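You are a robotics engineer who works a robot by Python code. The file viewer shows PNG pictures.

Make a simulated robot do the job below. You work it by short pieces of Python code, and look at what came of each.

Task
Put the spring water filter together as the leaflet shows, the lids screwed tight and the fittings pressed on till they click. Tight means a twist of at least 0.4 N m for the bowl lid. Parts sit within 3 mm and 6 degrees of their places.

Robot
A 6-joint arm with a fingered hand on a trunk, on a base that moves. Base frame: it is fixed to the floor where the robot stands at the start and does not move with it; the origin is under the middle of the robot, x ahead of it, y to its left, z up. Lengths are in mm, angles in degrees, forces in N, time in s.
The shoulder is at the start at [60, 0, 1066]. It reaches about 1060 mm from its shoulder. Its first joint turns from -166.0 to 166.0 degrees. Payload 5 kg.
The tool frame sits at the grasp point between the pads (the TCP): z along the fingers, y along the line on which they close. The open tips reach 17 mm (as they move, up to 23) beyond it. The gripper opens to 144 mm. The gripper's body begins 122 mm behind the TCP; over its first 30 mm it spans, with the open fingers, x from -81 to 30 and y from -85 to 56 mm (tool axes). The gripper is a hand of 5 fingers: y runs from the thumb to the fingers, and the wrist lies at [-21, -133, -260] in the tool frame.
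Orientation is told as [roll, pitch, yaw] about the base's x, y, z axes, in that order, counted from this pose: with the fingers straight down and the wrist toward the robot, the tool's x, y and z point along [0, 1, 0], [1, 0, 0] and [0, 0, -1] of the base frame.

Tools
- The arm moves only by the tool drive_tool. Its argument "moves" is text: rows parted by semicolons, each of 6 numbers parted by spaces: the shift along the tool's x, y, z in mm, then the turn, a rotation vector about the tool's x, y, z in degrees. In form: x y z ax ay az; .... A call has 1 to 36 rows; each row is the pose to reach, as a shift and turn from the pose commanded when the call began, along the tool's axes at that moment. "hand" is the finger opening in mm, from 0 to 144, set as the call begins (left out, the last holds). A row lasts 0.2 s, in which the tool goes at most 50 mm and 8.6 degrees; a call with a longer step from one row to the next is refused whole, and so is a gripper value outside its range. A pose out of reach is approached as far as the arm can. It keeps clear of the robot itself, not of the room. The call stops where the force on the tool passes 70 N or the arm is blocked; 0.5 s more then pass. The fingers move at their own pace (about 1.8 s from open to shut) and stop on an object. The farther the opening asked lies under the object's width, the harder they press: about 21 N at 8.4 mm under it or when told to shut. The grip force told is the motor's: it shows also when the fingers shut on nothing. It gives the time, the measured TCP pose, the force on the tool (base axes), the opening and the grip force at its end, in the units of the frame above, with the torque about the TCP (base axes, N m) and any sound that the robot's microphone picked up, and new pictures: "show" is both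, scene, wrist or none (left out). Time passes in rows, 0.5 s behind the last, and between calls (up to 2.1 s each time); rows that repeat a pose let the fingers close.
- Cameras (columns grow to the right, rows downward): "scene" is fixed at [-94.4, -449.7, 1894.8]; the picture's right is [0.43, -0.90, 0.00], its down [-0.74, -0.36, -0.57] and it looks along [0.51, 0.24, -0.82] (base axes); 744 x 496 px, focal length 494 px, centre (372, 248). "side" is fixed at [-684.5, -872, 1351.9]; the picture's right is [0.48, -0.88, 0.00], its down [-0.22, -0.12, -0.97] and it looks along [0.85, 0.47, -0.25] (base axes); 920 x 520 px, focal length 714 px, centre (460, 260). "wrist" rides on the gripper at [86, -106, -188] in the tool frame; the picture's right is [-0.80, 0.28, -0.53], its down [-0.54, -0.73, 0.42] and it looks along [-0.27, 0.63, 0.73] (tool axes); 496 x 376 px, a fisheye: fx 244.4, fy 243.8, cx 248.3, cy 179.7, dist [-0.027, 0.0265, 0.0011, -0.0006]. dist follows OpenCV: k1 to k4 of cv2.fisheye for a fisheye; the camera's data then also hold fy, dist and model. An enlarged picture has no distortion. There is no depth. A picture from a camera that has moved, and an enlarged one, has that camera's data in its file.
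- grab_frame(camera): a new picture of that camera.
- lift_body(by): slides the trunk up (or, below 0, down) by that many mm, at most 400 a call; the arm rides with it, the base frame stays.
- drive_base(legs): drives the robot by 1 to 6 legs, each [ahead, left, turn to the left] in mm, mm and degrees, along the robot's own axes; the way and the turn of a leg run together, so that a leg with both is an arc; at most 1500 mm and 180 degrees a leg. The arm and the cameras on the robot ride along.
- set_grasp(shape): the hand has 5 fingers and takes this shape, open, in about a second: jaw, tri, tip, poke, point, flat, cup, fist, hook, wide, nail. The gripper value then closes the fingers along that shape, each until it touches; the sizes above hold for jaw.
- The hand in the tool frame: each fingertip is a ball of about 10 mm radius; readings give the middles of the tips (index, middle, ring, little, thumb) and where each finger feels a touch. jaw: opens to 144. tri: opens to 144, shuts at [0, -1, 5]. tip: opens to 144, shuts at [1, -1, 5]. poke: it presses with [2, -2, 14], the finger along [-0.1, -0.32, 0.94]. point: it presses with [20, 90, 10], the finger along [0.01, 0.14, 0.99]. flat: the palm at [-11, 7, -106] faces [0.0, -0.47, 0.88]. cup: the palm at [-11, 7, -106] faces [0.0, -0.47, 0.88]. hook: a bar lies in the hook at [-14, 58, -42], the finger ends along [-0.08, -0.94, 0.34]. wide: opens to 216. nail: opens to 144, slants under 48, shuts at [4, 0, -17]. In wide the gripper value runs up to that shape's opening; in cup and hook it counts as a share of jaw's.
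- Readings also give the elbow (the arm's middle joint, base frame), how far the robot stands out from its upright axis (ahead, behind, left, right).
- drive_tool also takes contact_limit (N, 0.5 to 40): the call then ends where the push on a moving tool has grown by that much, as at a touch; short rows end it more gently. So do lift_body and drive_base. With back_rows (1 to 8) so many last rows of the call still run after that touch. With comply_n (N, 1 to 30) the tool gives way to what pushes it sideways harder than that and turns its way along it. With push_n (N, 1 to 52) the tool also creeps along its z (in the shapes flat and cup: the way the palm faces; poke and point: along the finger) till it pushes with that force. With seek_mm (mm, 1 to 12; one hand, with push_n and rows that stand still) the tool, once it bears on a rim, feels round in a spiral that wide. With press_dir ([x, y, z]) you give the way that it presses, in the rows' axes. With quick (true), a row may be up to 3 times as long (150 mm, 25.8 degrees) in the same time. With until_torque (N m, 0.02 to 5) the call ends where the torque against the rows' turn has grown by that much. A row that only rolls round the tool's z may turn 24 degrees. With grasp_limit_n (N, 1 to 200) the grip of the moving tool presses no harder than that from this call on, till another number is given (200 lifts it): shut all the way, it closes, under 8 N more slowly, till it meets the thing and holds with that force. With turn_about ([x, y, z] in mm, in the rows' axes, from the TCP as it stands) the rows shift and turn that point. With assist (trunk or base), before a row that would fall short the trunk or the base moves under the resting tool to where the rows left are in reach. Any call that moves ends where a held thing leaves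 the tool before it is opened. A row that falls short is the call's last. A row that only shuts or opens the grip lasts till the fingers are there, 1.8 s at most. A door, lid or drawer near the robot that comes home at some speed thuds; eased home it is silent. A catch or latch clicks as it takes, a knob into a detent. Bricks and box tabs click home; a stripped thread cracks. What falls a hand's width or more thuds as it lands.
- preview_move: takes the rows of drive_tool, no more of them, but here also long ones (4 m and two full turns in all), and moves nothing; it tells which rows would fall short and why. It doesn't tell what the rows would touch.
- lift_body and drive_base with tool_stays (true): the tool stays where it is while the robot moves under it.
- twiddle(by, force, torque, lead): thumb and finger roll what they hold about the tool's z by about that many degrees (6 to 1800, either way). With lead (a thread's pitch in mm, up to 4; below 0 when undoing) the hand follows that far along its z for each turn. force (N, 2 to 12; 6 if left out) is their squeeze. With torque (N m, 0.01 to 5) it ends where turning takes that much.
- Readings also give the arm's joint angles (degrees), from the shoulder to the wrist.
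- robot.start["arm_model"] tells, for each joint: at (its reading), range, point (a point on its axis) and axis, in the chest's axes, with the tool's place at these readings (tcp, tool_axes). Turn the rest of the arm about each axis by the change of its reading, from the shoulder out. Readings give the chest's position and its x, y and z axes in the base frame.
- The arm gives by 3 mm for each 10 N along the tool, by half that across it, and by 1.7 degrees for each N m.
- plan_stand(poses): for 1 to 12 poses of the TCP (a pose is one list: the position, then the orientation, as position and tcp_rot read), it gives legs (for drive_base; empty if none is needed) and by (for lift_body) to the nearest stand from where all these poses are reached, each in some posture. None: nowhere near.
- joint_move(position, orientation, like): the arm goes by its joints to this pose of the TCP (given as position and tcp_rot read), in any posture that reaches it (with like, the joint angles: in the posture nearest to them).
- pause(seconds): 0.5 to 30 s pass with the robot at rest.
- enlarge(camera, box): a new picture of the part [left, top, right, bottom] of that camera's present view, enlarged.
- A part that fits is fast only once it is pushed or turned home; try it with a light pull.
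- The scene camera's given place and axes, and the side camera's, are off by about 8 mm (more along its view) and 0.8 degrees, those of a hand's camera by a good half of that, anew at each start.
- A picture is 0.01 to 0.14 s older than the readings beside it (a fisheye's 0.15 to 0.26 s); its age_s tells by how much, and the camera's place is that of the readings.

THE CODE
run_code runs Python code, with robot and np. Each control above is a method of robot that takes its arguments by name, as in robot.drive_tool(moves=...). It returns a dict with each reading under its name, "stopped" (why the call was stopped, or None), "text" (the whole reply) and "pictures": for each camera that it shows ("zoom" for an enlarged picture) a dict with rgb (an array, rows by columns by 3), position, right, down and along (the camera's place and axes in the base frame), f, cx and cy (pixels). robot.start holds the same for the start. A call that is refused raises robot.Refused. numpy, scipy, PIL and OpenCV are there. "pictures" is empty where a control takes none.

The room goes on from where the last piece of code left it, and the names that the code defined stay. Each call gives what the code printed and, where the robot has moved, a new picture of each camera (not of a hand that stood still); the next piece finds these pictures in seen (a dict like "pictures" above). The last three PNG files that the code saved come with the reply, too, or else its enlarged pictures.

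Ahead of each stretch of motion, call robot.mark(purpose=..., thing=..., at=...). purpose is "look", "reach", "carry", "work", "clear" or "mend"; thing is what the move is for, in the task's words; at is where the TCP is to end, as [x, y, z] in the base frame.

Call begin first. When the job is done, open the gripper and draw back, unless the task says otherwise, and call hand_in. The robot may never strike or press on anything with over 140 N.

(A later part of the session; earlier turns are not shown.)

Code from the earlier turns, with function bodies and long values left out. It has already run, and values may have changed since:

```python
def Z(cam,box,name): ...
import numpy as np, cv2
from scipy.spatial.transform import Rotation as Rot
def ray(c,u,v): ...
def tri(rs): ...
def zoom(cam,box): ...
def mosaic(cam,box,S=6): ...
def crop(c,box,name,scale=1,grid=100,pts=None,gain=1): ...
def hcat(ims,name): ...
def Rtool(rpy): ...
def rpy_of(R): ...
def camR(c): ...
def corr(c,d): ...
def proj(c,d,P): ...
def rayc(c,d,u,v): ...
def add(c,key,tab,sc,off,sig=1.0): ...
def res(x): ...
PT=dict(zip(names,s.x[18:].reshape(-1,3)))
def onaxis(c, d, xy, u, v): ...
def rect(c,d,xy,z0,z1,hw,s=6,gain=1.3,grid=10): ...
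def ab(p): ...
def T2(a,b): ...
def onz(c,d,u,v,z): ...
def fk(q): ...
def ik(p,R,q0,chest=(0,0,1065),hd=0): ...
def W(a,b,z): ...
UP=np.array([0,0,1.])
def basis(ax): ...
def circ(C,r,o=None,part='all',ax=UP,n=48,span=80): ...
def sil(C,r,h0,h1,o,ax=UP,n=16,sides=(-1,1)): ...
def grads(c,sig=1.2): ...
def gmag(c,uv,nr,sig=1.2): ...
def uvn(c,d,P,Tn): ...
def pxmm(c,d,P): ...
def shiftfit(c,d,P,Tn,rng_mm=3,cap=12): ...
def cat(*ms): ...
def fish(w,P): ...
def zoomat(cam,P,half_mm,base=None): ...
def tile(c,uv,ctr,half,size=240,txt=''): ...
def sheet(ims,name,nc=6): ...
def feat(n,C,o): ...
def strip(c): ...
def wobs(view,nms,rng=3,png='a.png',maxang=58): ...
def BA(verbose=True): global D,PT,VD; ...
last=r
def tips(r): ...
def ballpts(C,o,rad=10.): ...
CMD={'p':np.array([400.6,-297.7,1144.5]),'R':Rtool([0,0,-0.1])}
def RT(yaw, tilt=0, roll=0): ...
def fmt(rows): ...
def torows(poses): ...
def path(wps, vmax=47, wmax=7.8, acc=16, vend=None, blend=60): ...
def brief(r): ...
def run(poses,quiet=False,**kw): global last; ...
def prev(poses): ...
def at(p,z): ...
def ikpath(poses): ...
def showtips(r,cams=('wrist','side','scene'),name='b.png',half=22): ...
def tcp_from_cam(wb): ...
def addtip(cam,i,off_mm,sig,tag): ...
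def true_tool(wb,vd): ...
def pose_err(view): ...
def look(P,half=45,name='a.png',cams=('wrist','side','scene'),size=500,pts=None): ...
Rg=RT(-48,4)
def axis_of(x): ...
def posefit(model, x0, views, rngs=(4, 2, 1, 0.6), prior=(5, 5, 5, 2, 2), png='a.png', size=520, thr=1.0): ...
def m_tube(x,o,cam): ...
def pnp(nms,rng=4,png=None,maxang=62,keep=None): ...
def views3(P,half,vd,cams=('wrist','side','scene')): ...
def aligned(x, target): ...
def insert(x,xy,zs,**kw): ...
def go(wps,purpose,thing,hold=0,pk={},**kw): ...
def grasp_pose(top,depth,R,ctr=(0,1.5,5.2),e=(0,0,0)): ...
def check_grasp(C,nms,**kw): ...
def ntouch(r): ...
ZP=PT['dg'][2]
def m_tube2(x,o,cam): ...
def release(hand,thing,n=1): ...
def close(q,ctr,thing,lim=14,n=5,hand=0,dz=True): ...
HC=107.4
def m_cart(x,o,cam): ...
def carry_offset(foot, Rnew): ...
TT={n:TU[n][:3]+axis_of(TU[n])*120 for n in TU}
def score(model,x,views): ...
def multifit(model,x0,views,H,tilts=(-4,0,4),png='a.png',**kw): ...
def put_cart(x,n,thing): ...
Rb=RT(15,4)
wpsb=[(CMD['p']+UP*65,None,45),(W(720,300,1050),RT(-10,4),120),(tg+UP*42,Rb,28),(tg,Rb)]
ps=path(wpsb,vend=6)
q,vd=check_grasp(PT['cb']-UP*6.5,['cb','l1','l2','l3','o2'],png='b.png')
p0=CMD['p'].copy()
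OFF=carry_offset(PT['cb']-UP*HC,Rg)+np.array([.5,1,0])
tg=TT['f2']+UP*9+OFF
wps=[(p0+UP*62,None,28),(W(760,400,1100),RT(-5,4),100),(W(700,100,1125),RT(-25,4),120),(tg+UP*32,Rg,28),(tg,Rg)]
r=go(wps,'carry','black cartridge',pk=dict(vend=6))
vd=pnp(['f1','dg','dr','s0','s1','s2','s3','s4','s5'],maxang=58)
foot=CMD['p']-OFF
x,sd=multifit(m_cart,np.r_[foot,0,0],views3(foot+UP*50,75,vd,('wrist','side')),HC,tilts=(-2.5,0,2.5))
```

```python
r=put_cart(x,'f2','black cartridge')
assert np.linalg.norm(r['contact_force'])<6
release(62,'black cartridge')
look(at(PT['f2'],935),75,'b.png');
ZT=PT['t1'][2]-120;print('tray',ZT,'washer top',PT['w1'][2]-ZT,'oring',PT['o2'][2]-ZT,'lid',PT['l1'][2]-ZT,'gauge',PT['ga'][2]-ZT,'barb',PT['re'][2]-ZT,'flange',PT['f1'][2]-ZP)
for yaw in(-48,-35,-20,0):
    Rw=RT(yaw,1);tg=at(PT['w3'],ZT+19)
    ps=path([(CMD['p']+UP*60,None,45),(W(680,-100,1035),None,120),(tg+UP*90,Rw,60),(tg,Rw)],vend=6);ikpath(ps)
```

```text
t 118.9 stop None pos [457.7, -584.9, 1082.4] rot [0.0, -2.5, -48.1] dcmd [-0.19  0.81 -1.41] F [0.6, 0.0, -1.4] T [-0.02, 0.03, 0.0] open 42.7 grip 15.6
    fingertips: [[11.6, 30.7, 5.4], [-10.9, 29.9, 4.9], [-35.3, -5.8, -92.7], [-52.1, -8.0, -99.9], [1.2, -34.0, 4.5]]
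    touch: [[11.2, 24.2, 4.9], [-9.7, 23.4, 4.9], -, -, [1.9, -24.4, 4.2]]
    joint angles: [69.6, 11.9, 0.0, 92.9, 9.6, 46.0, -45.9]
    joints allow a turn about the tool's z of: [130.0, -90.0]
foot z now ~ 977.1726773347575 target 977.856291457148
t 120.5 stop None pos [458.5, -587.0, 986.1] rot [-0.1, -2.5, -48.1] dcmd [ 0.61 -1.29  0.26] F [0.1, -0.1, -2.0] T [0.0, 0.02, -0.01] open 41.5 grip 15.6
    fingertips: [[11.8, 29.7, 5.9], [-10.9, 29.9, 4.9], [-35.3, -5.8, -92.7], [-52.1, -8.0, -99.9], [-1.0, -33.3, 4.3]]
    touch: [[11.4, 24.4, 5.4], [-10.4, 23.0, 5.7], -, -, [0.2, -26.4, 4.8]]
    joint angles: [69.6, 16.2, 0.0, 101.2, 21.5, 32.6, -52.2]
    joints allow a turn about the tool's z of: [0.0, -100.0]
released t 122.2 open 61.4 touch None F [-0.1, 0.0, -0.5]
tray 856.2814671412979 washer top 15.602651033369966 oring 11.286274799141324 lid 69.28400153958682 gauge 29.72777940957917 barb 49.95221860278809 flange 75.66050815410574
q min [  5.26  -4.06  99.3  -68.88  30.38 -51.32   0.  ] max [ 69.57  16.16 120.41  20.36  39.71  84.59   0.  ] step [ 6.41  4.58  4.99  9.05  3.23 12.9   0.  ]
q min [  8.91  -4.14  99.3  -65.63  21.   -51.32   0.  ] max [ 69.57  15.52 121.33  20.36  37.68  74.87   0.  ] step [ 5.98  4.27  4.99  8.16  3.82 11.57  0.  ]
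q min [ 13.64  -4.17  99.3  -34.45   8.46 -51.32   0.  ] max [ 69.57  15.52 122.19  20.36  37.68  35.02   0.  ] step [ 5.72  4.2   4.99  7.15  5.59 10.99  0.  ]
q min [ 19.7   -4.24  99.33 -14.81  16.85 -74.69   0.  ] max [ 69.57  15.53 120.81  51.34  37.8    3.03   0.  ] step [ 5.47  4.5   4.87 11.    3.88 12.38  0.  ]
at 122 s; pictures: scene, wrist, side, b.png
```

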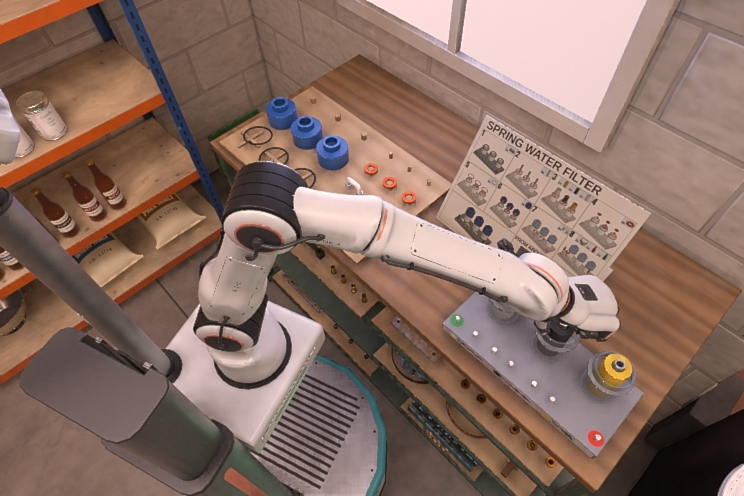

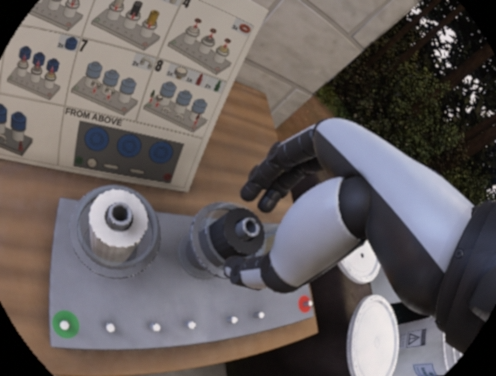

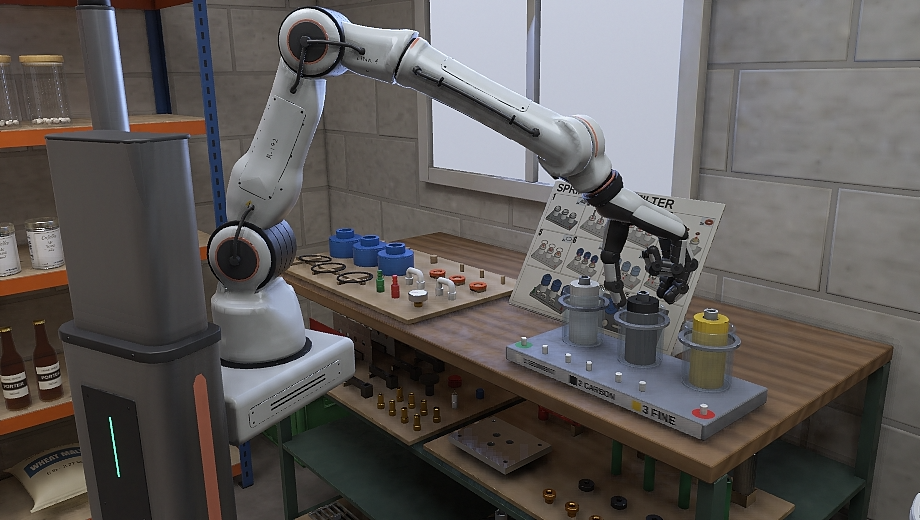

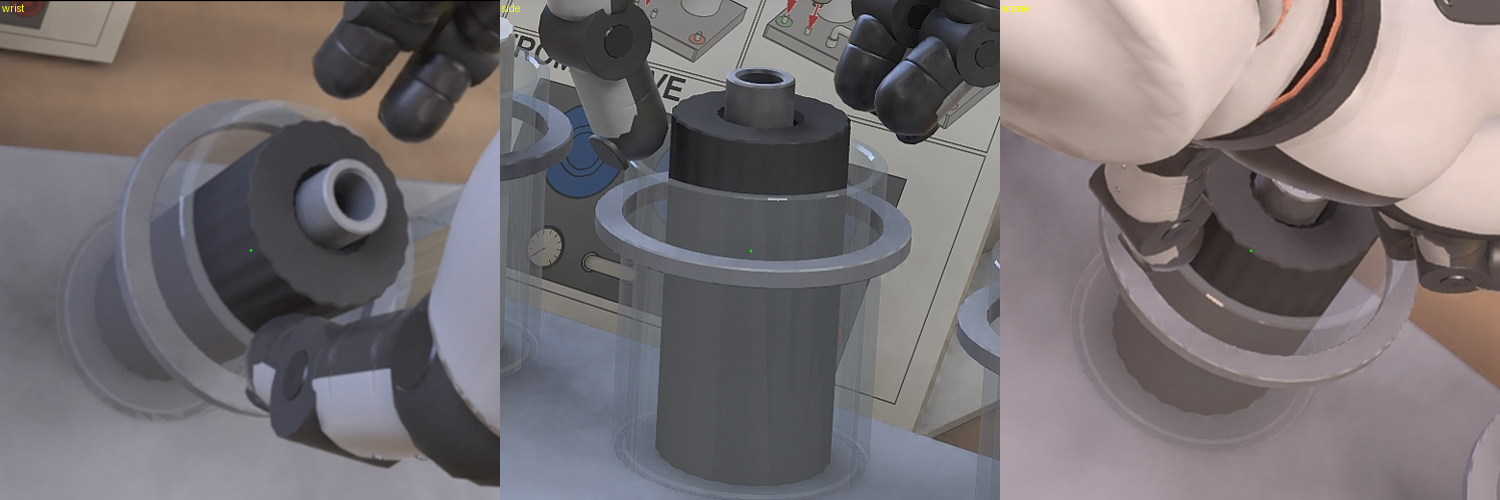

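```python
Rw=RT(-48,1);ET=np.array([-.3,1.,0])
def wash_pose(n,h): return at(PT[n],ZT+h)-Rw@np.array([.3,.6,0])-ET
tg=wash_pose('w3',25)
r=go([(CMD['p']+UP*60,None,45),(W(680,-100,1035),None,120),(tg+UP*90,Rw,60),(tg,Rw)],'reach','red washer',hand=55,pk=dict(vend=5))
q,vd=check_grasp(at(PT['w3'],ZT+13.2),['w1','w2','w3','l3','l2','re','gr'],png='b.png')
look(PT['w3'],45);
```

```text
t 126.6 stop None pos [720.9, -136.8, 879.6] rot [0.0, -0.9, -47.9] dcmd [-2.61  0.77 -1.67] F [0.1, 0.6, 0.1] T [0.0, 0.02, 0.01] open 55.9 grip 0.0
    fingertips: [[12.1, 37.0, 5.8], [-12.0, 38.0, 5.0], [-36.4, -10.6, -79.4], [-51.9, -10.7, -88.0], [0.7, -39.8, 3.9]]
    joint angles: [5.6, 15.1, 0.0, 119.2, -67.6, 33.4, 82.9]
    joints allow a turn about the tool's z of: [180.0, -20.0]
pnp [-0.57 -1.14 -1.51  0.06 -0.04 -0.02] {'w1': 0.7, 'w2': 0.2, 'w3': 0.7}
true-cmd [-0.44  1.38 -0.44] part in tool [ 0.16  0.79 11.37]
at 127 s; pictures: scene, wrist, side, b.png, a.png
```

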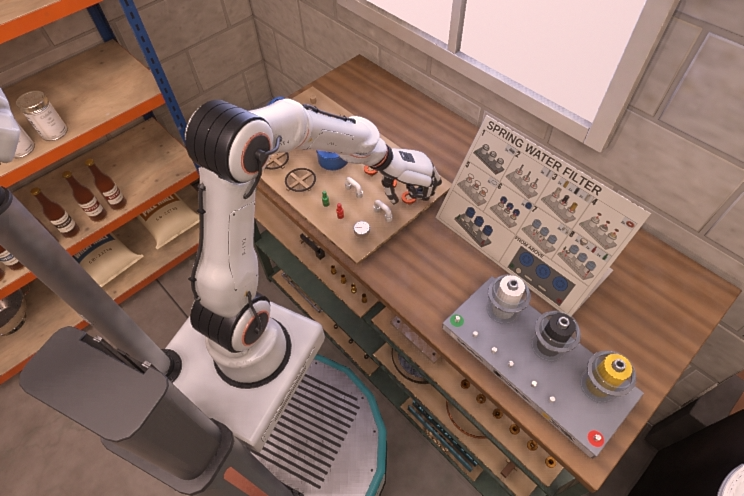

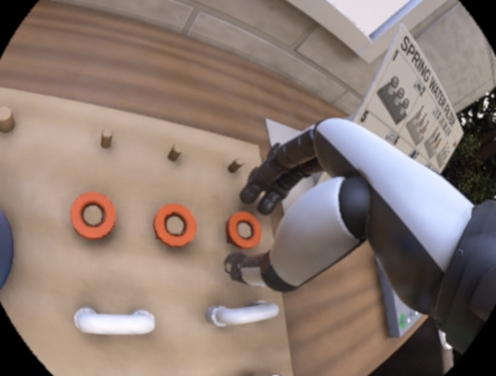

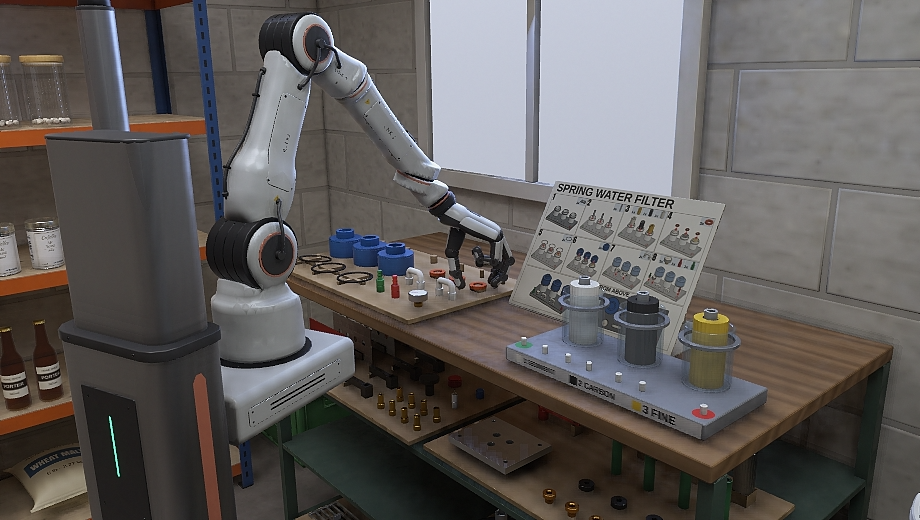

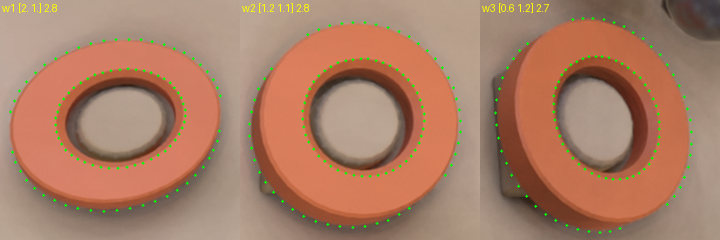

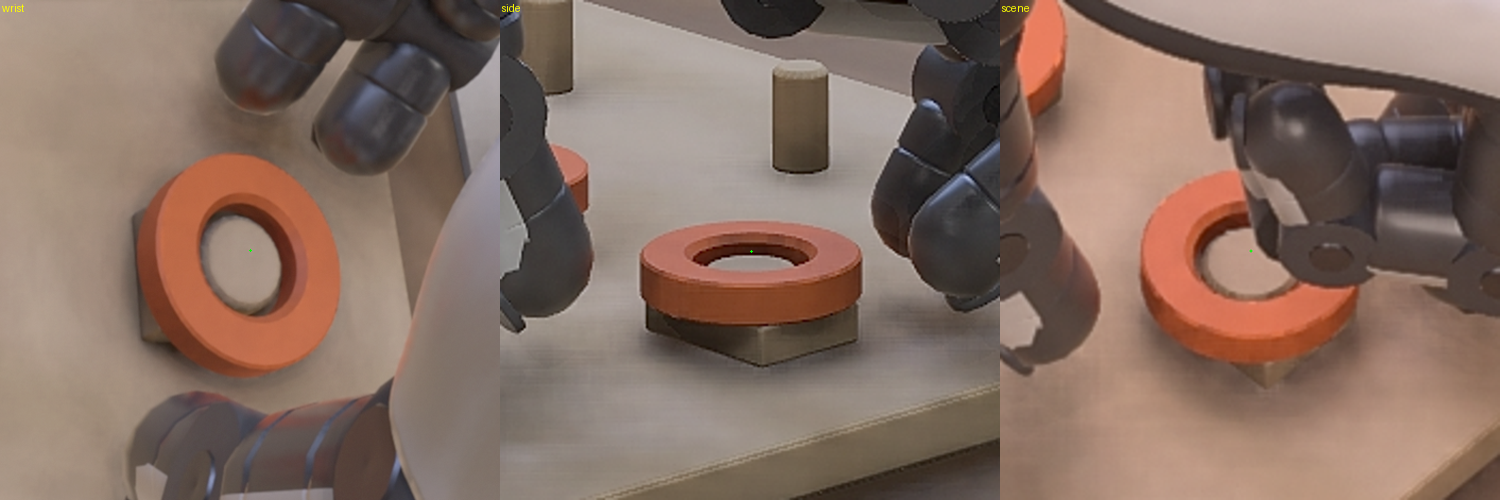

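```python
def lower(q,ctr,thing,lim=2.5,**kw):
    d=CMD['R']@(np.array(q)-np.array(ctr));p0=CMD['p'].copy();n=max(2,int(abs(d[2])/3.5)+1)
    robot.mark(purpose='reach',thing=thing,at=(p0+d).tolist())
    return run([(p0+d*np.array([min(1,2*(i+1)/n)]*2+[(i+1)/n]),CMD['R']) for i in range(n)],contact_limit=lim,**kw)
r=lower(q,(.3,.6,5.2),'red washer')
r=run([(CMD['p'],CMD['R'])]*2,hand=0,grasp_limit_n=10)
look(PT['w3'],45);
```

```text
t 127.4 stop None pos [722.2, -136.0, 873.3] rot [-0.1, -0.8, -47.9] dcmd [-1.41  1.88 -1.81] F [1.4, 0.3, 0.8] T [0.0, 0.0, 0.02] open 55.9 grip 0.0
    fingertips: [[12.1, 37.0, 5.8], [-12.0, 38.0, 5.0], [-36.4, -10.6, -79.4], [-51.9, -10.7, -88.0], [0.7, -39.8, 3.9]]
    joint angles: [5.7, 15.8, 0.0, 119.3, -68.6, 32.9, 84.1]
    joints allow a turn about the tool's z of: [180.0, -20.0]
t 129.1 stop None pos [722.2, -135.9, 873.4] rot [-0.1, -0.8, -47.9] dcmd [-1.41  1.98 -1.71] F [0.1, 0.8, 0.1] T [0.0, -0.03, -0.04] open 32.7 grip 7.0
    mean force: [0.12, 0.02, 0.66]
    fingertips: [[12.1, 25.9, 5.8], [-12.0, 24.3, 4.6], [-34.4, -9.6, -83.1], [-50.7, -11.4, -92.3], [0.2, -28.0, 4.2]]
    touch: [[10.6, 18.7, 6.2], [-8.9, 17.3, 5.0], -, -, [2.3, -20.3, 4.1]]
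    joint angles: [5.7, 15.7, 0.0, 119.3, -68.7, 32.9, 84.3]
    joints allow a turn about the tool's z of: [180.0, -20.0]
at 129 s; pictures: scene, wrist, side, a.png
```

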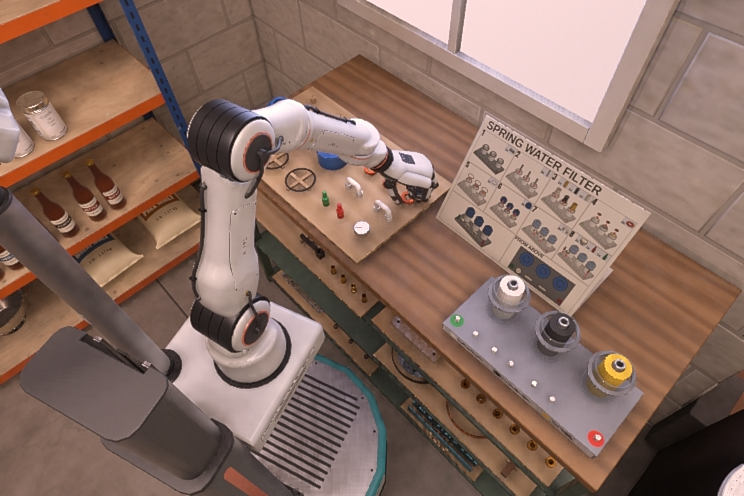

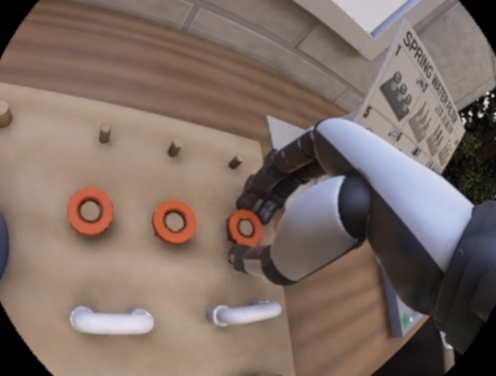

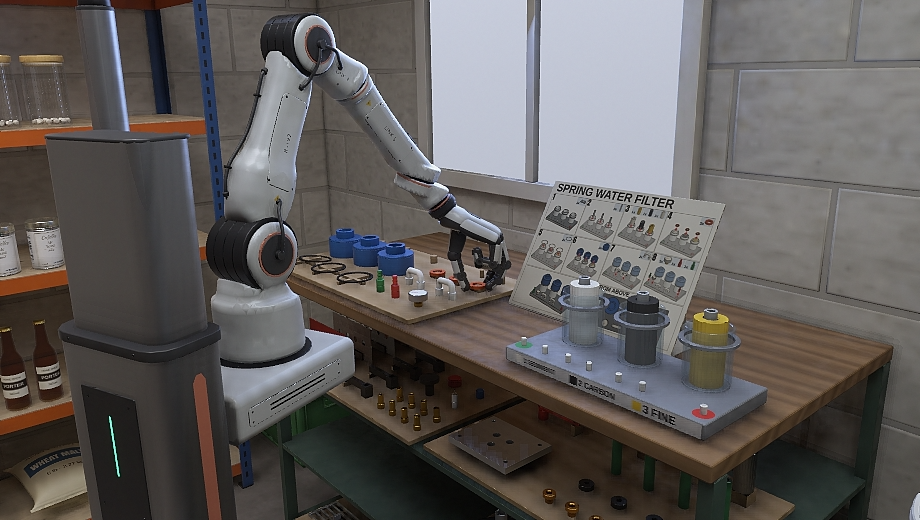

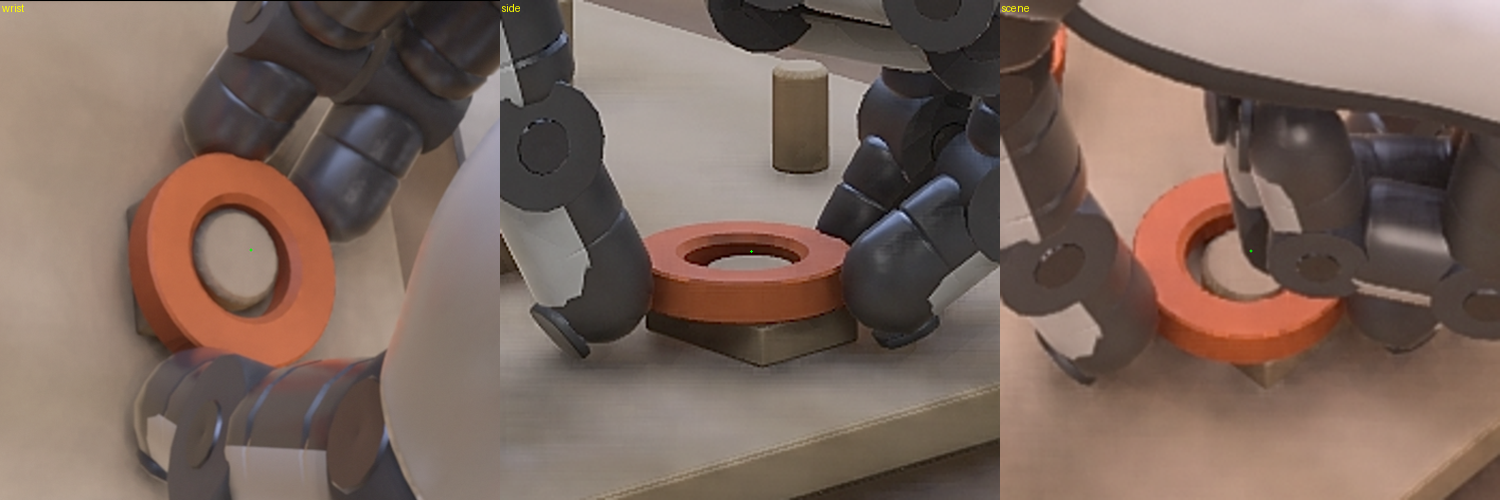

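```python
def m_top(x,o,cam):
    C=x[:3];return cat(circ(C-UP*.5,9.9,o,'far',n=40),circ(C-UP*1.3,6.5,o,'all',n=32),sil(C,10,-10,-2,o,n=6))
for n in['f1','f2','f3']:
    xx,sd=posefit(m_top,np.r_[TT[n],0,0],views3(TT[n],20,0,('side','scene')),rngs=(2,1,.6),png=None);print(n,xx[:3]-TT[n],xx[:3]-PT[n]);TT[n]=xx[:3]
HW=7.7
def m_wash(x,o,cam):
    C=x[:3];ax=axis_of(x)
    return cat(circ(C+ax*(HW-.3),19.8,o,'all',ax,n=60),circ(C+ax*.3,19.9,o,'near',ax,n=48),circ(C+ax*HW,12,o,'all',ax,n=40))
def carry_wash(w,n):
    global OFF,x,vd
    p0=CMD['p'].copy();OFF=carry_offset(PT[w]-UP*HW,Rw)+np.array([-.5,1.3,0])
    tg=TT[n]+UP*7+OFF
    r=go([(p0+UP*90,None,60),(W(680,-100,1045),None,120),(at(tg,1045),Rw,34),(tg,Rw)],'carry','red washer',pk=dict(vend=5))
    assert ntouch(r)==3
    vd=pnp({'f3':['f1','f2','dr','s2','s3','s4','s5','s6'],'f2':['f1','dg','dr','s1','s2','s3','s4','s5'],'f1':['dg','dr','s0','s1','s2','s3','s4','s5']}[n],maxang=58)
    foot=CMD['p']-OFF
    x,sd=multifit(m_wash,np.r_[foot,0,0],views3(foot,32,vd,('wrist','side')),HW,tilts=(-4,0,4))
    print(x,sd,'foot - tube top',x[:3]-TT[n])
carry_wash('w3','f3')
```

```text
f1 [ 0.68 -0.05  0.08] [ 0.13 -0.21 44.38]
f2 [0.04 0.12 0.09] [ 0.12 -0.08 44.37]
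f3 [ 0.25 -0.18  0.03] [ 0.02  0.42 44.33]
t 134.2 stop None pos [414.6, -701.7, 1006.1] rot [0.0, -0.9, -47.9] dcmd [ 0.55 -0.48 -1.75] F [0.3, -0.3, -0.6] T [-0.02, -0.02, -0.03] open 32.8 grip 10.1
    fingertips: [[12.5, 25.5, 5.5], [-12.1, 23.2, 5.5], [-35.9, -6.4, -92.6], [-52.8, -7.8, -100.2], [0.2, -28.0, 4.2]]
    touch: [[10.0, 17.7, 5.4], [-7.8, 16.1, 4.8], -, -, [2.0, -20.0, 3.7]]
    joint angles: [76.8, 31.7, 0.0, 75.1, 13.4, 48.8, -56.4]
    joints allow a turn about the tool's z of: [110.0, -50.0]
pnp [-0.39  0.21  0.47 -0.01  0.04  0.04] {'f2': 0.4, 'dr': 0.6, 's3': 1.8, 's4': 0.7, 's5': 1.0, 's6': 0.3}
score 3.18
[ 416.99 -698.42  996.87    0.36   -0.08] [0.04 0.05 0.03 0.15 0.12] foot - tube top [2.21 3.04 6.93]
at 134 s; pictures: scene, wrist, side, a.png
```

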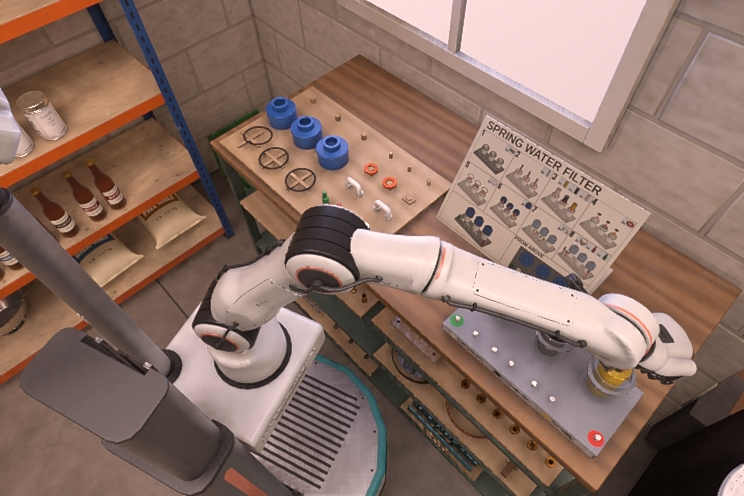

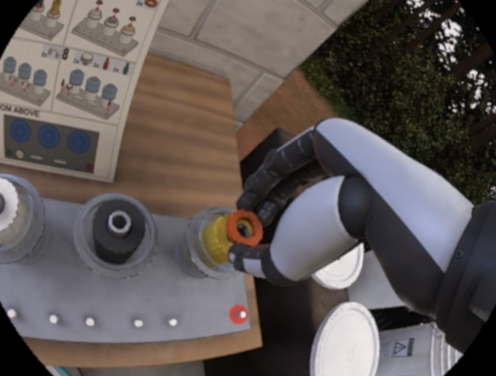

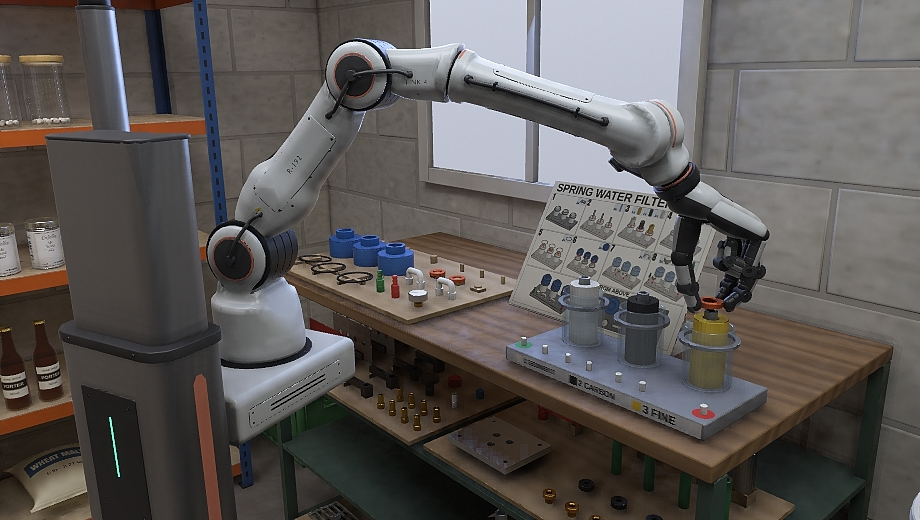

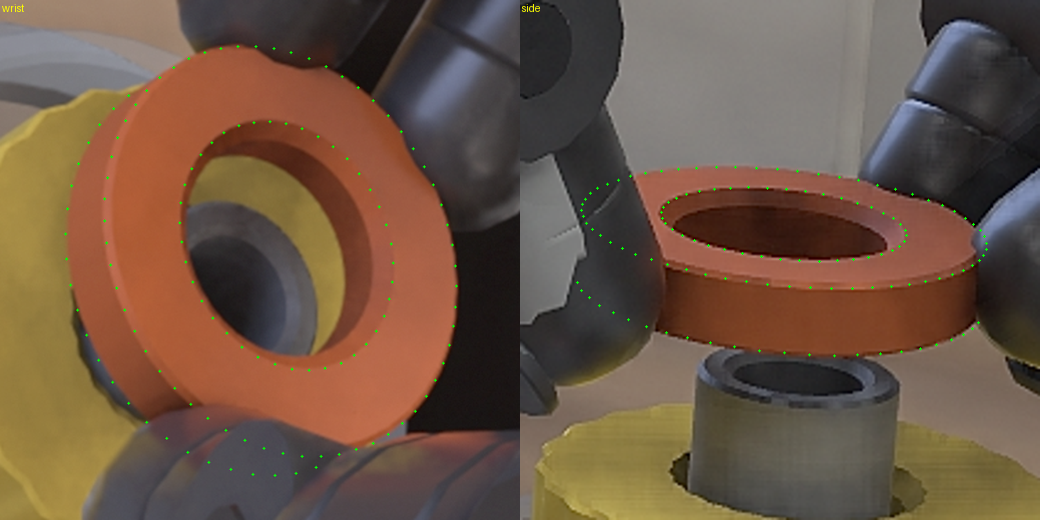

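```python
def put_wash(n):
    z0=TT[n][2];robot.mark(purpose='carry',thing='red washer',at=aligned(x,at(TT[n],z0-11))[0].tolist())
    return insert(x,TT[n],[z0+4,z0+2,z0-1,z0-4.5,z0-8,z0-10.5],contact_limit=4)
r=put_wash('f3')
look(TT['f3']-UP*8,40,cams=('wrist','side'));
```

```text
t 136.1 stop stopped in row 6: the force on the tool changed by as much as was asked; the commanded pose now lies on the row's line, as far along as the tool got pos [412.3, -705.3, 994.6] rot [-0.6, -1.3, -47.9] dcmd [0. 0. 0.] F [-0.3, -0.7, 1.5] T [-0.06, -0.02, 0.01] open 30.8 grip 9.9
    fingertips: [[12.5, 25.5, 5.5], [-13.7, 23.7, 5.1], [-35.9, -6.4, -92.6], [-52.8, -7.8, -100.2], [-1.0, -27.8, 4.5]]
    touch: [[11.0, 18.3, 5.2], [-8.6, 18.0, 9.2], -, -, [-0.1, -20.7, 3.7]]
    joint angles: [76.9, 32.4, 0.0, 75.9, 14.7, 46.7, -57.1]
    joints allow a turn about the tool's z of: [110.0, -50.0]
    stopped in row 6: the force on the tool changed by as much as was asked; the commanded pose now lies on the row's line, as far along as the tool got
foot z now ~ 985.3658019690032 target 979.4356688477953
at 136 s; pictures: scene, wrist, side, a.png
```

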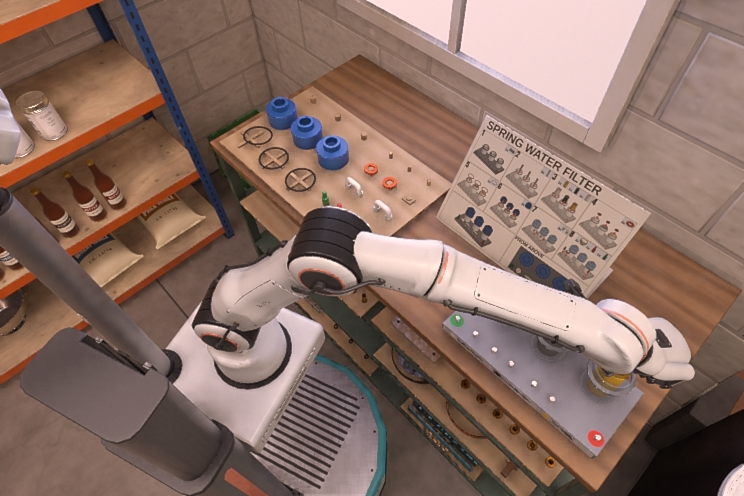

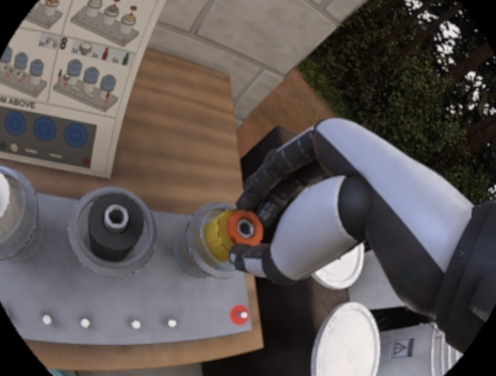

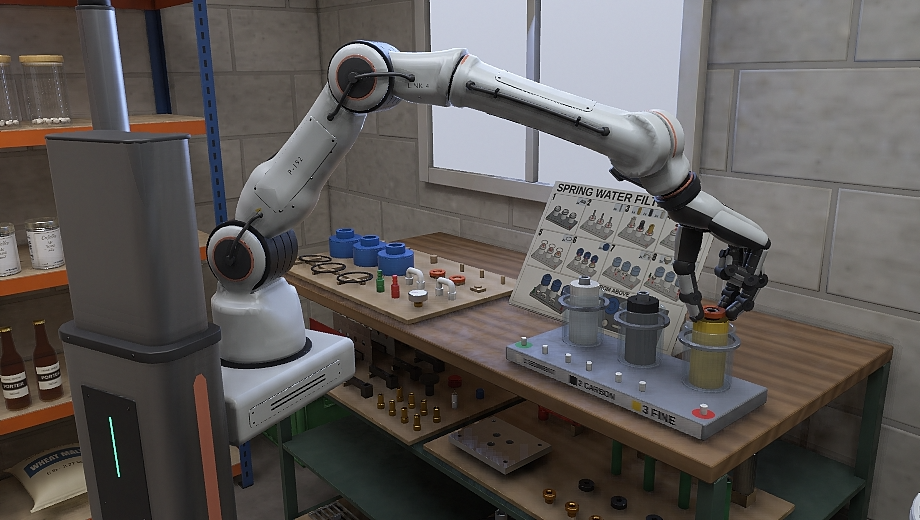

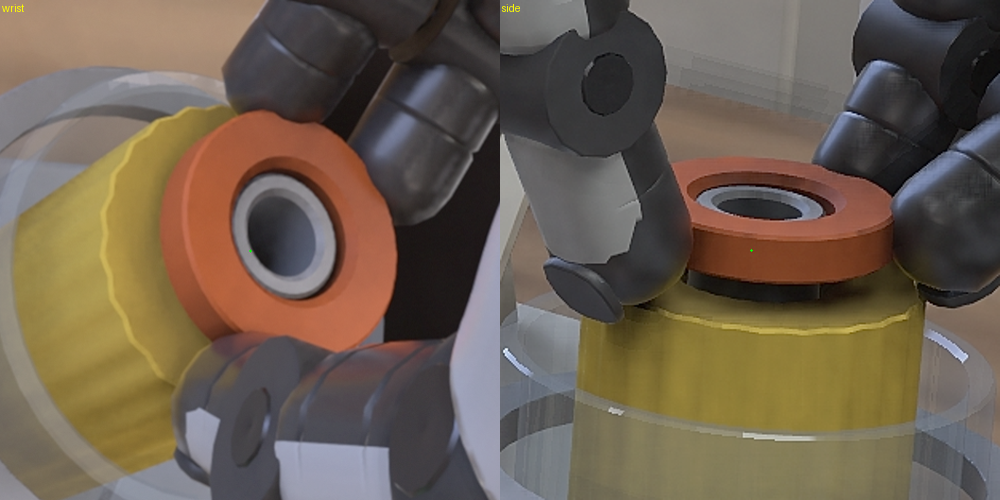

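```python
release(55,'red washer')
def check_wash(n,cams=('wrist','side')):
    vd=pnp({'f3':['f2','dr','s3','s4','s5','s6'],'f2':['f1','dg','dr','s1','s2','s3','s4','s5'],'f1':['dg','dr','s0','s1','s2','s3','s4','s5']}[n],maxang=58)
    f=at(TT[n],ZP+HC);xx,sd=posefit(m_wash,np.r_[f,0,0],views3(f,32,vd,cams),png='b.png');print('washer vs seat',xx[:3]-at(PT[n],ZP+HC),xx[3:]);return xx
xx=check_wash('f3')
```

```text
released t 137.8 open 55.6 touch None F [0.1, 0.0, 0.0]
pnp [ 0.24 -1.13  0.3   0.05  0.09  0.02] {'f2': 0.1, 'dr': 1.1, 's3': 2.0, 's4': 0.7, 's5': 0.9, 's6': 0.4}
washer vs seat [-0.46  0.42  0.42] [-0.42 -0.52]
at 138 s; pictures: scene, wrist, side, b.png
```

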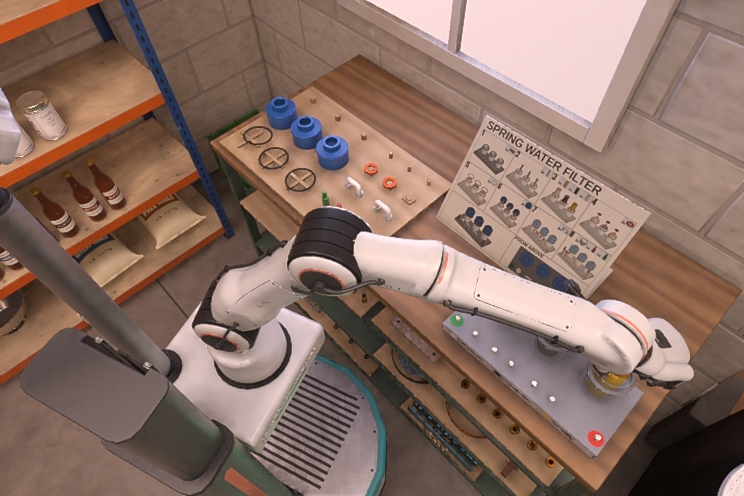

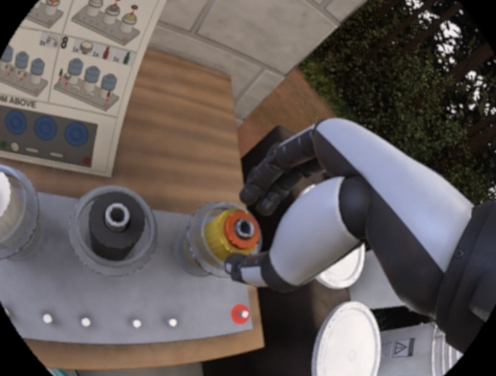

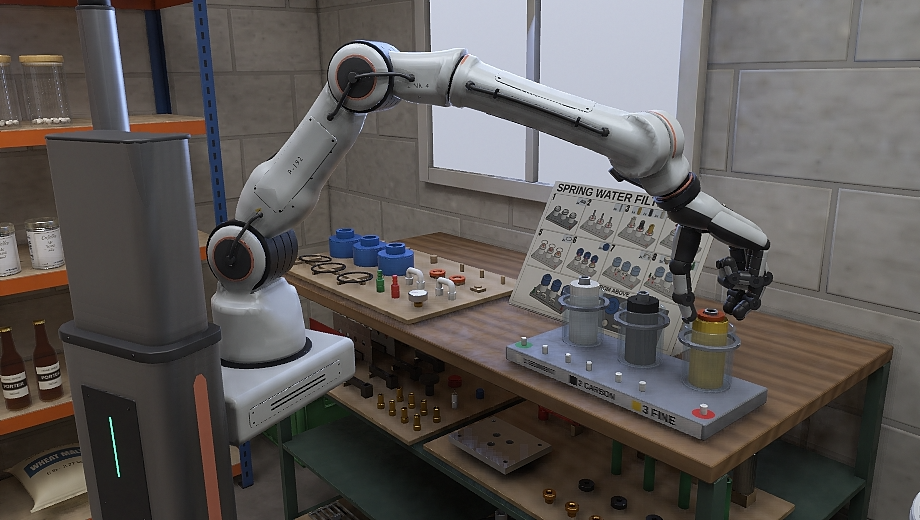

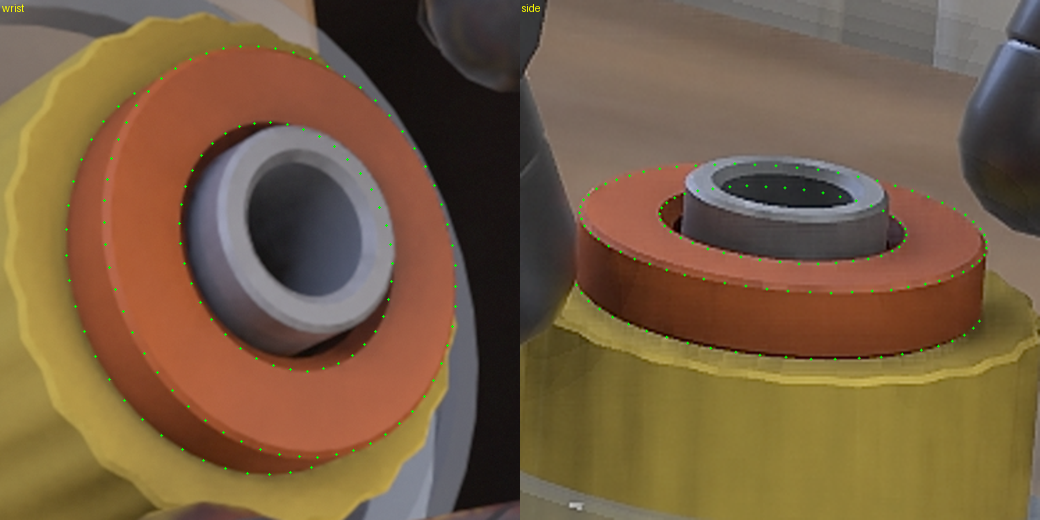

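```python
def fetch_wash(w,nms):
    tg=wash_pose(w,24)
    r=go([(CMD['p']+UP*52,None,40),(W(680,-60,1040),None,120),(tg+UP*90,Rw,60),(tg,Rw)],'reach','red washer',hand=55,pk=dict(vend=5))
    q,vd=check_grasp(at(PT[w],ZT+13.2),nms)
    assert np.abs(q[:2]).max()<4.5 and 7<q[2]<15
    r=close(q,(.3,.6,5.2),'red washer',lim=10,n=6)
    look(PT[w],45,'b.png')
    assert ntouch(r)==3
fetch_wash('w2',['w1','w2','l3','l2','re','gr'])
carry_wash('w2','f2')
```

```text
t 143.1 stop None pos [750.3, -66.1, 884.1] rot [0.1, -0.8, -48.2] dcmd [0.48 1.42 3.83] F [0.4, -0.2, -0.1] T [-0.02, -0.01, 0.02] open 55.6 grip 0.1
    fingertips: [[12.4, 37.2, 5.9], [-12.4, 38.2, 5.1], [-36.3, -10.7, -78.1], [-50.9, -13.4, -87.9], [0.2, -39.0, 4.8]]
    joint angles: [-3.2, 18.1, 0.0, 114.1, -66.2, 41.1, 84.1]
    joints allow a turn about the tool's z of: [180.0, -30.0]
pnp [ 0.04  0.57  0.13 -0.02 -0.01 -0.  ] {'w1': 0.8, 'w2': 0.6, 'l3': 0.1}
true-cmd [-0.44  2.86  5.26] part in tool [-0.85  1.87 16.08]
Traceback (most recent call last):
  File "code54", line 10, in <module>
    fetch_wash('w2',['w1','w2','l3','l2','re','gr'])
    ~~~~~~~~~~^^^^^^^^^^^^^^^^^^^^^^^^^^^^^^^^^^^^^^
  File "code54", line 6, in fetch_wash
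    assert np.abs(q[:2]).max()<4.5 and 7<q[2]<15
           ^^^^^^^^^^^^^^^^^^^^^^^^^^^^^^^^^^^^^
AssertionError
at 143 s; pictures: scene, wrist, side, 647_zoom.png, 648_zoom.png, 649_zoom.png
```

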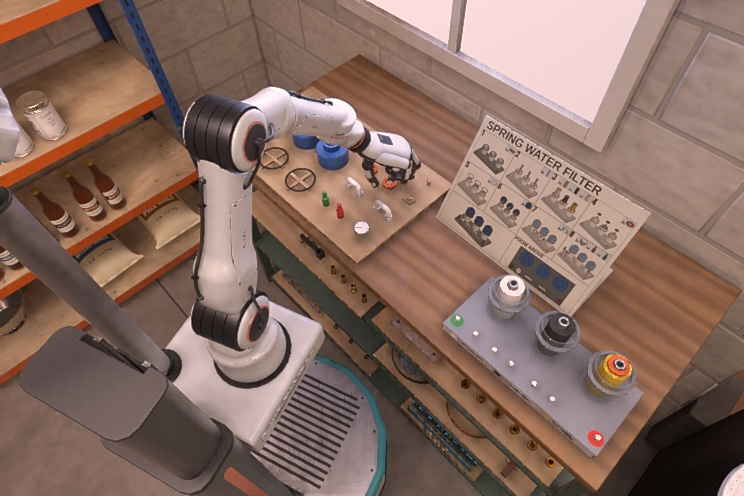

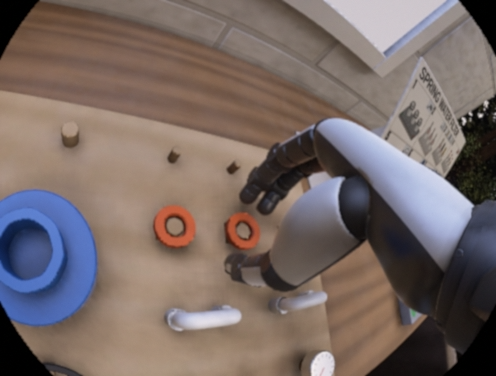

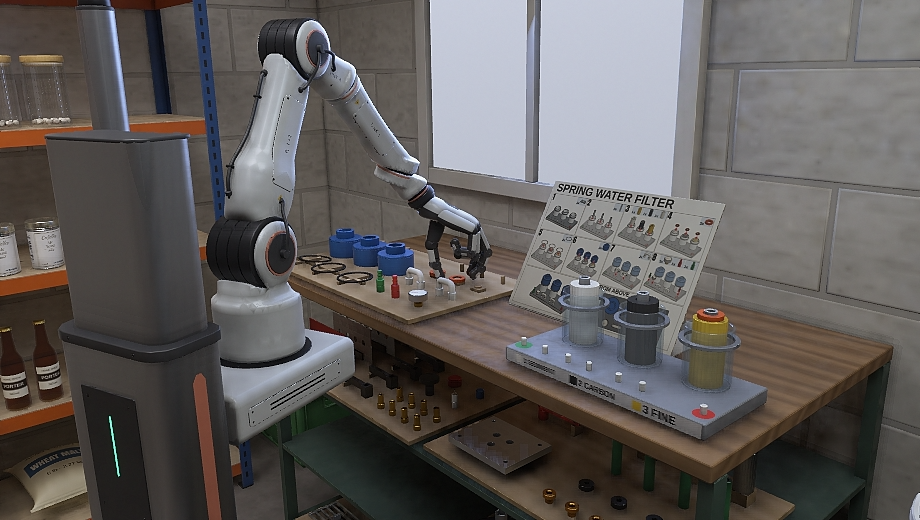

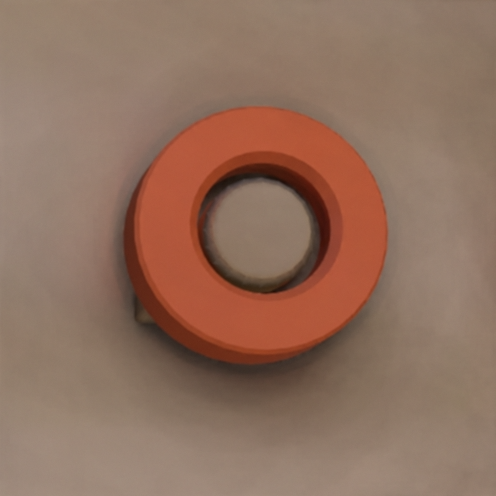

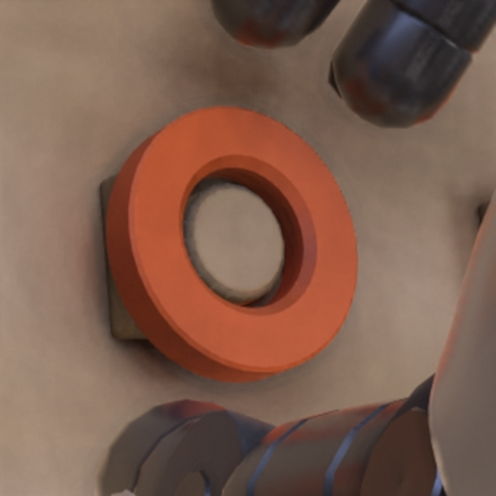

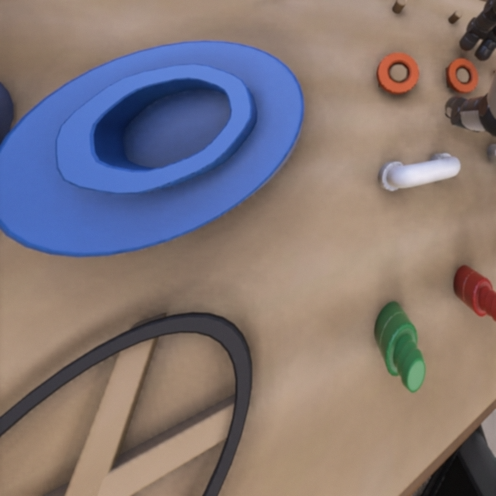

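```python
r=robot.preview_move(moves='0 0 0 0 0 0');print(r.keys(),r['text'])
r=robot.preview_move(moves='1000 0 0 0 0 0');print(r['text'])
r=robot.preview_move(moves='0 0 0 0 0 0');print(r['text'])
print(CMD['p']+np.array(last['fingertips'])@CMD['R'].T)
```

```text
dict_keys(['stopped', 'text', 'every row is in reach', 'fingertips at the last pose, as now bent (base frame)', 'pictures']) every row is in reach
fingertips at the last pose, as now bent (base frame): [[784.0, -85.0, 878.0], [766.0, -103.0, 879.0], [715.0, -83.0, 961.0], [703.0, -91.0, 971.0], [724.0, -37.0, 879.0]]
would fall short: row 1 (row 1: the arm is stretched; short by 668.0 mm and 0.0 degrees; no clear posture reaches the last pose from here; with assist the robot looks for a place from which the rows are in reach)
fingertips at the last pose, as now bent (base frame): [[1528.0, 583.0, 882.0], [1510.0, 566.0, 883.0], [1459.0, 586.0, 965.0], [1447.0, 577.0, 975.0], [1468.0, 631.0, 883.0]]
every row is in reach
fingertips at the last pose, as now bent (base frame): [[784.0, -85.0, 878.0], [766.0, -103.0, 879.0], [715.0, -83.0, 961.0], [703.0, -91.0, 971.0], [724.0, -37.0, 879.0]]
[[ 783.99  -86.94  875.02]
 [ 766.22 -104.26  875.84]
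 [ 714.77  -82.84  958.17]
 [ 702.    -90.48  967.92]
 [ 723.93  -38.47  874.79]]
at 143 s; pictures: scene, wrist, side
```

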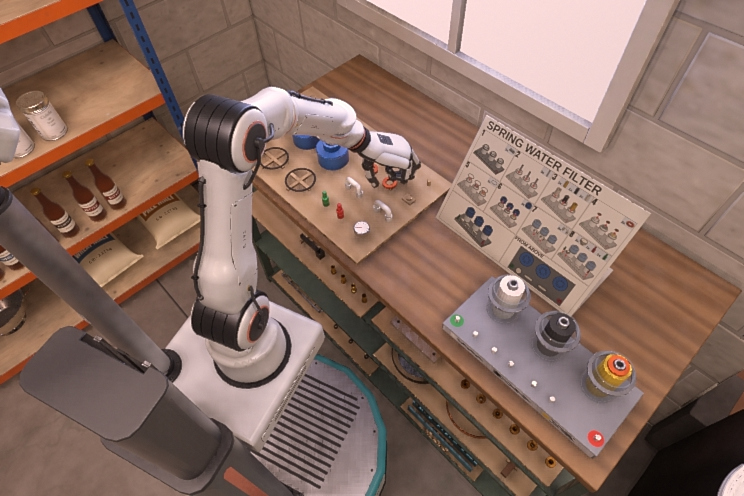

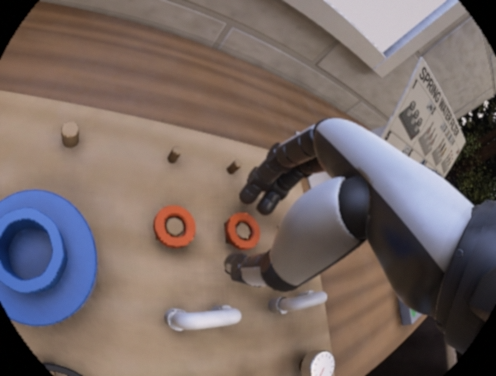

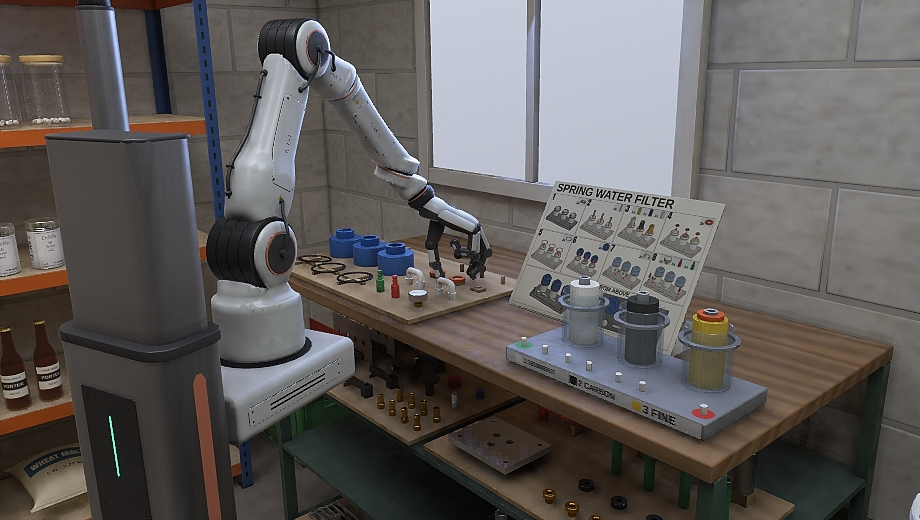

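```python
KF='fingertips at the last pose, as now bent (base frame)'
def sync(verbose=True):
    g=lambda m:np.array(robot.preview_move(moves=m)[KF],float)
    t0=g('0 0 0 0 0 0');ex=(g('2000 0 0 0 0 0')-t0).mean(0);ey=(g('0 2000 0 0 0 0')-t0).mean(0)
    ex/=np.linalg.norm(ex);ey/=np.linalg.norm(ey);U,_,Vt=np.linalg.svd(np.c_[ex,ey,np.cross(ex,ey)]);R=U@Vt
    p=(t0-np.array(last['fingertips'])@R.T).mean(0)
    if verbose: print('sync dp',p-CMD['p'],'dR',np.degrees(Rot.from_matrix(R@CMD['R'].T).as_rotvec()))
    CMD['p'],CMD['R']=p,R
_run=run
def run(poses,quiet=False,**kw):
    r=_run(poses,quiet,**kw)
    if r['stopped'] is not None or any(k in kw for k in('push_n','comply_n')): sync()
    return r
sync()
q,vd=check_grasp(at(PT['w2'],ZT+13.2),['w1','w2'])
r=lower(q,(.3,.6,5.2),'red washer')
r=run([(CMD['p'],CMD['R'])]*2,hand=0,grasp_limit_n=10)
look(PT['w2'],45,'b.png')
assert ntouch(r)==3
def carry_wash(w,n):
    global OFF,x,vd
    p0=CMD['p'].copy();OFF=carry_offset(PT[w]-UP*HW,Rw)+np.array([-.5,0,0])
    tg=TT[n]+UP*7+OFF
    r=go([(p0+UP*90,None,60),(W(680,-100,1045),None,120),(at(tg,1045),Rw,34),(tg,Rw)],'carry','red washer',pk=dict(vend=5))
    assert ntouch(r)==3
    vd=pnp({'f3':['f1','f2','dr','s2','s3','s4','s5','s6'],'f2':['f1','dg','dr','s1','s2','s3','s4','s5'],'f1':['dg','dr','s0','s1','s2','s3','s4','s5']}[n],maxang=58)
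    foot=CMD['p']-OFF
    x,sd=multifit(m_wash,np.r_[foot,0,0],views3(foot,32,vd,('wrist','side')),HW,tilts=(-4,0,4))
    print(x,sd,'foot - tube top',x[:3]-TT[n])
carry_wash('w2','f2')
```

```text
Traceback (most recent call last):
  File "code56", line 15, in <module>
    sync()
    ~~~~^^
  File "code56", line 5, in sync
    t0=g('0 0 0 0 0 0');ex=(g('2000 0 0 0 0 0')-t0).mean(0);ey=(g('0 2000 0 0 0 0')-t0).mean(0)
                            ~^^^^^^^^^^^^^^^^^^
  File "code56", line 4, in <lambda>
    g=lambda m:np.array(robot.preview_move(moves=m)[KF],float)
                        ~~~~~~~~~~~~~~~~~~^^^^^^^^^
Refused: 2000.0 is not a number from -1500 to 1500
at 143 s; pictures: scene, wrist, side
```

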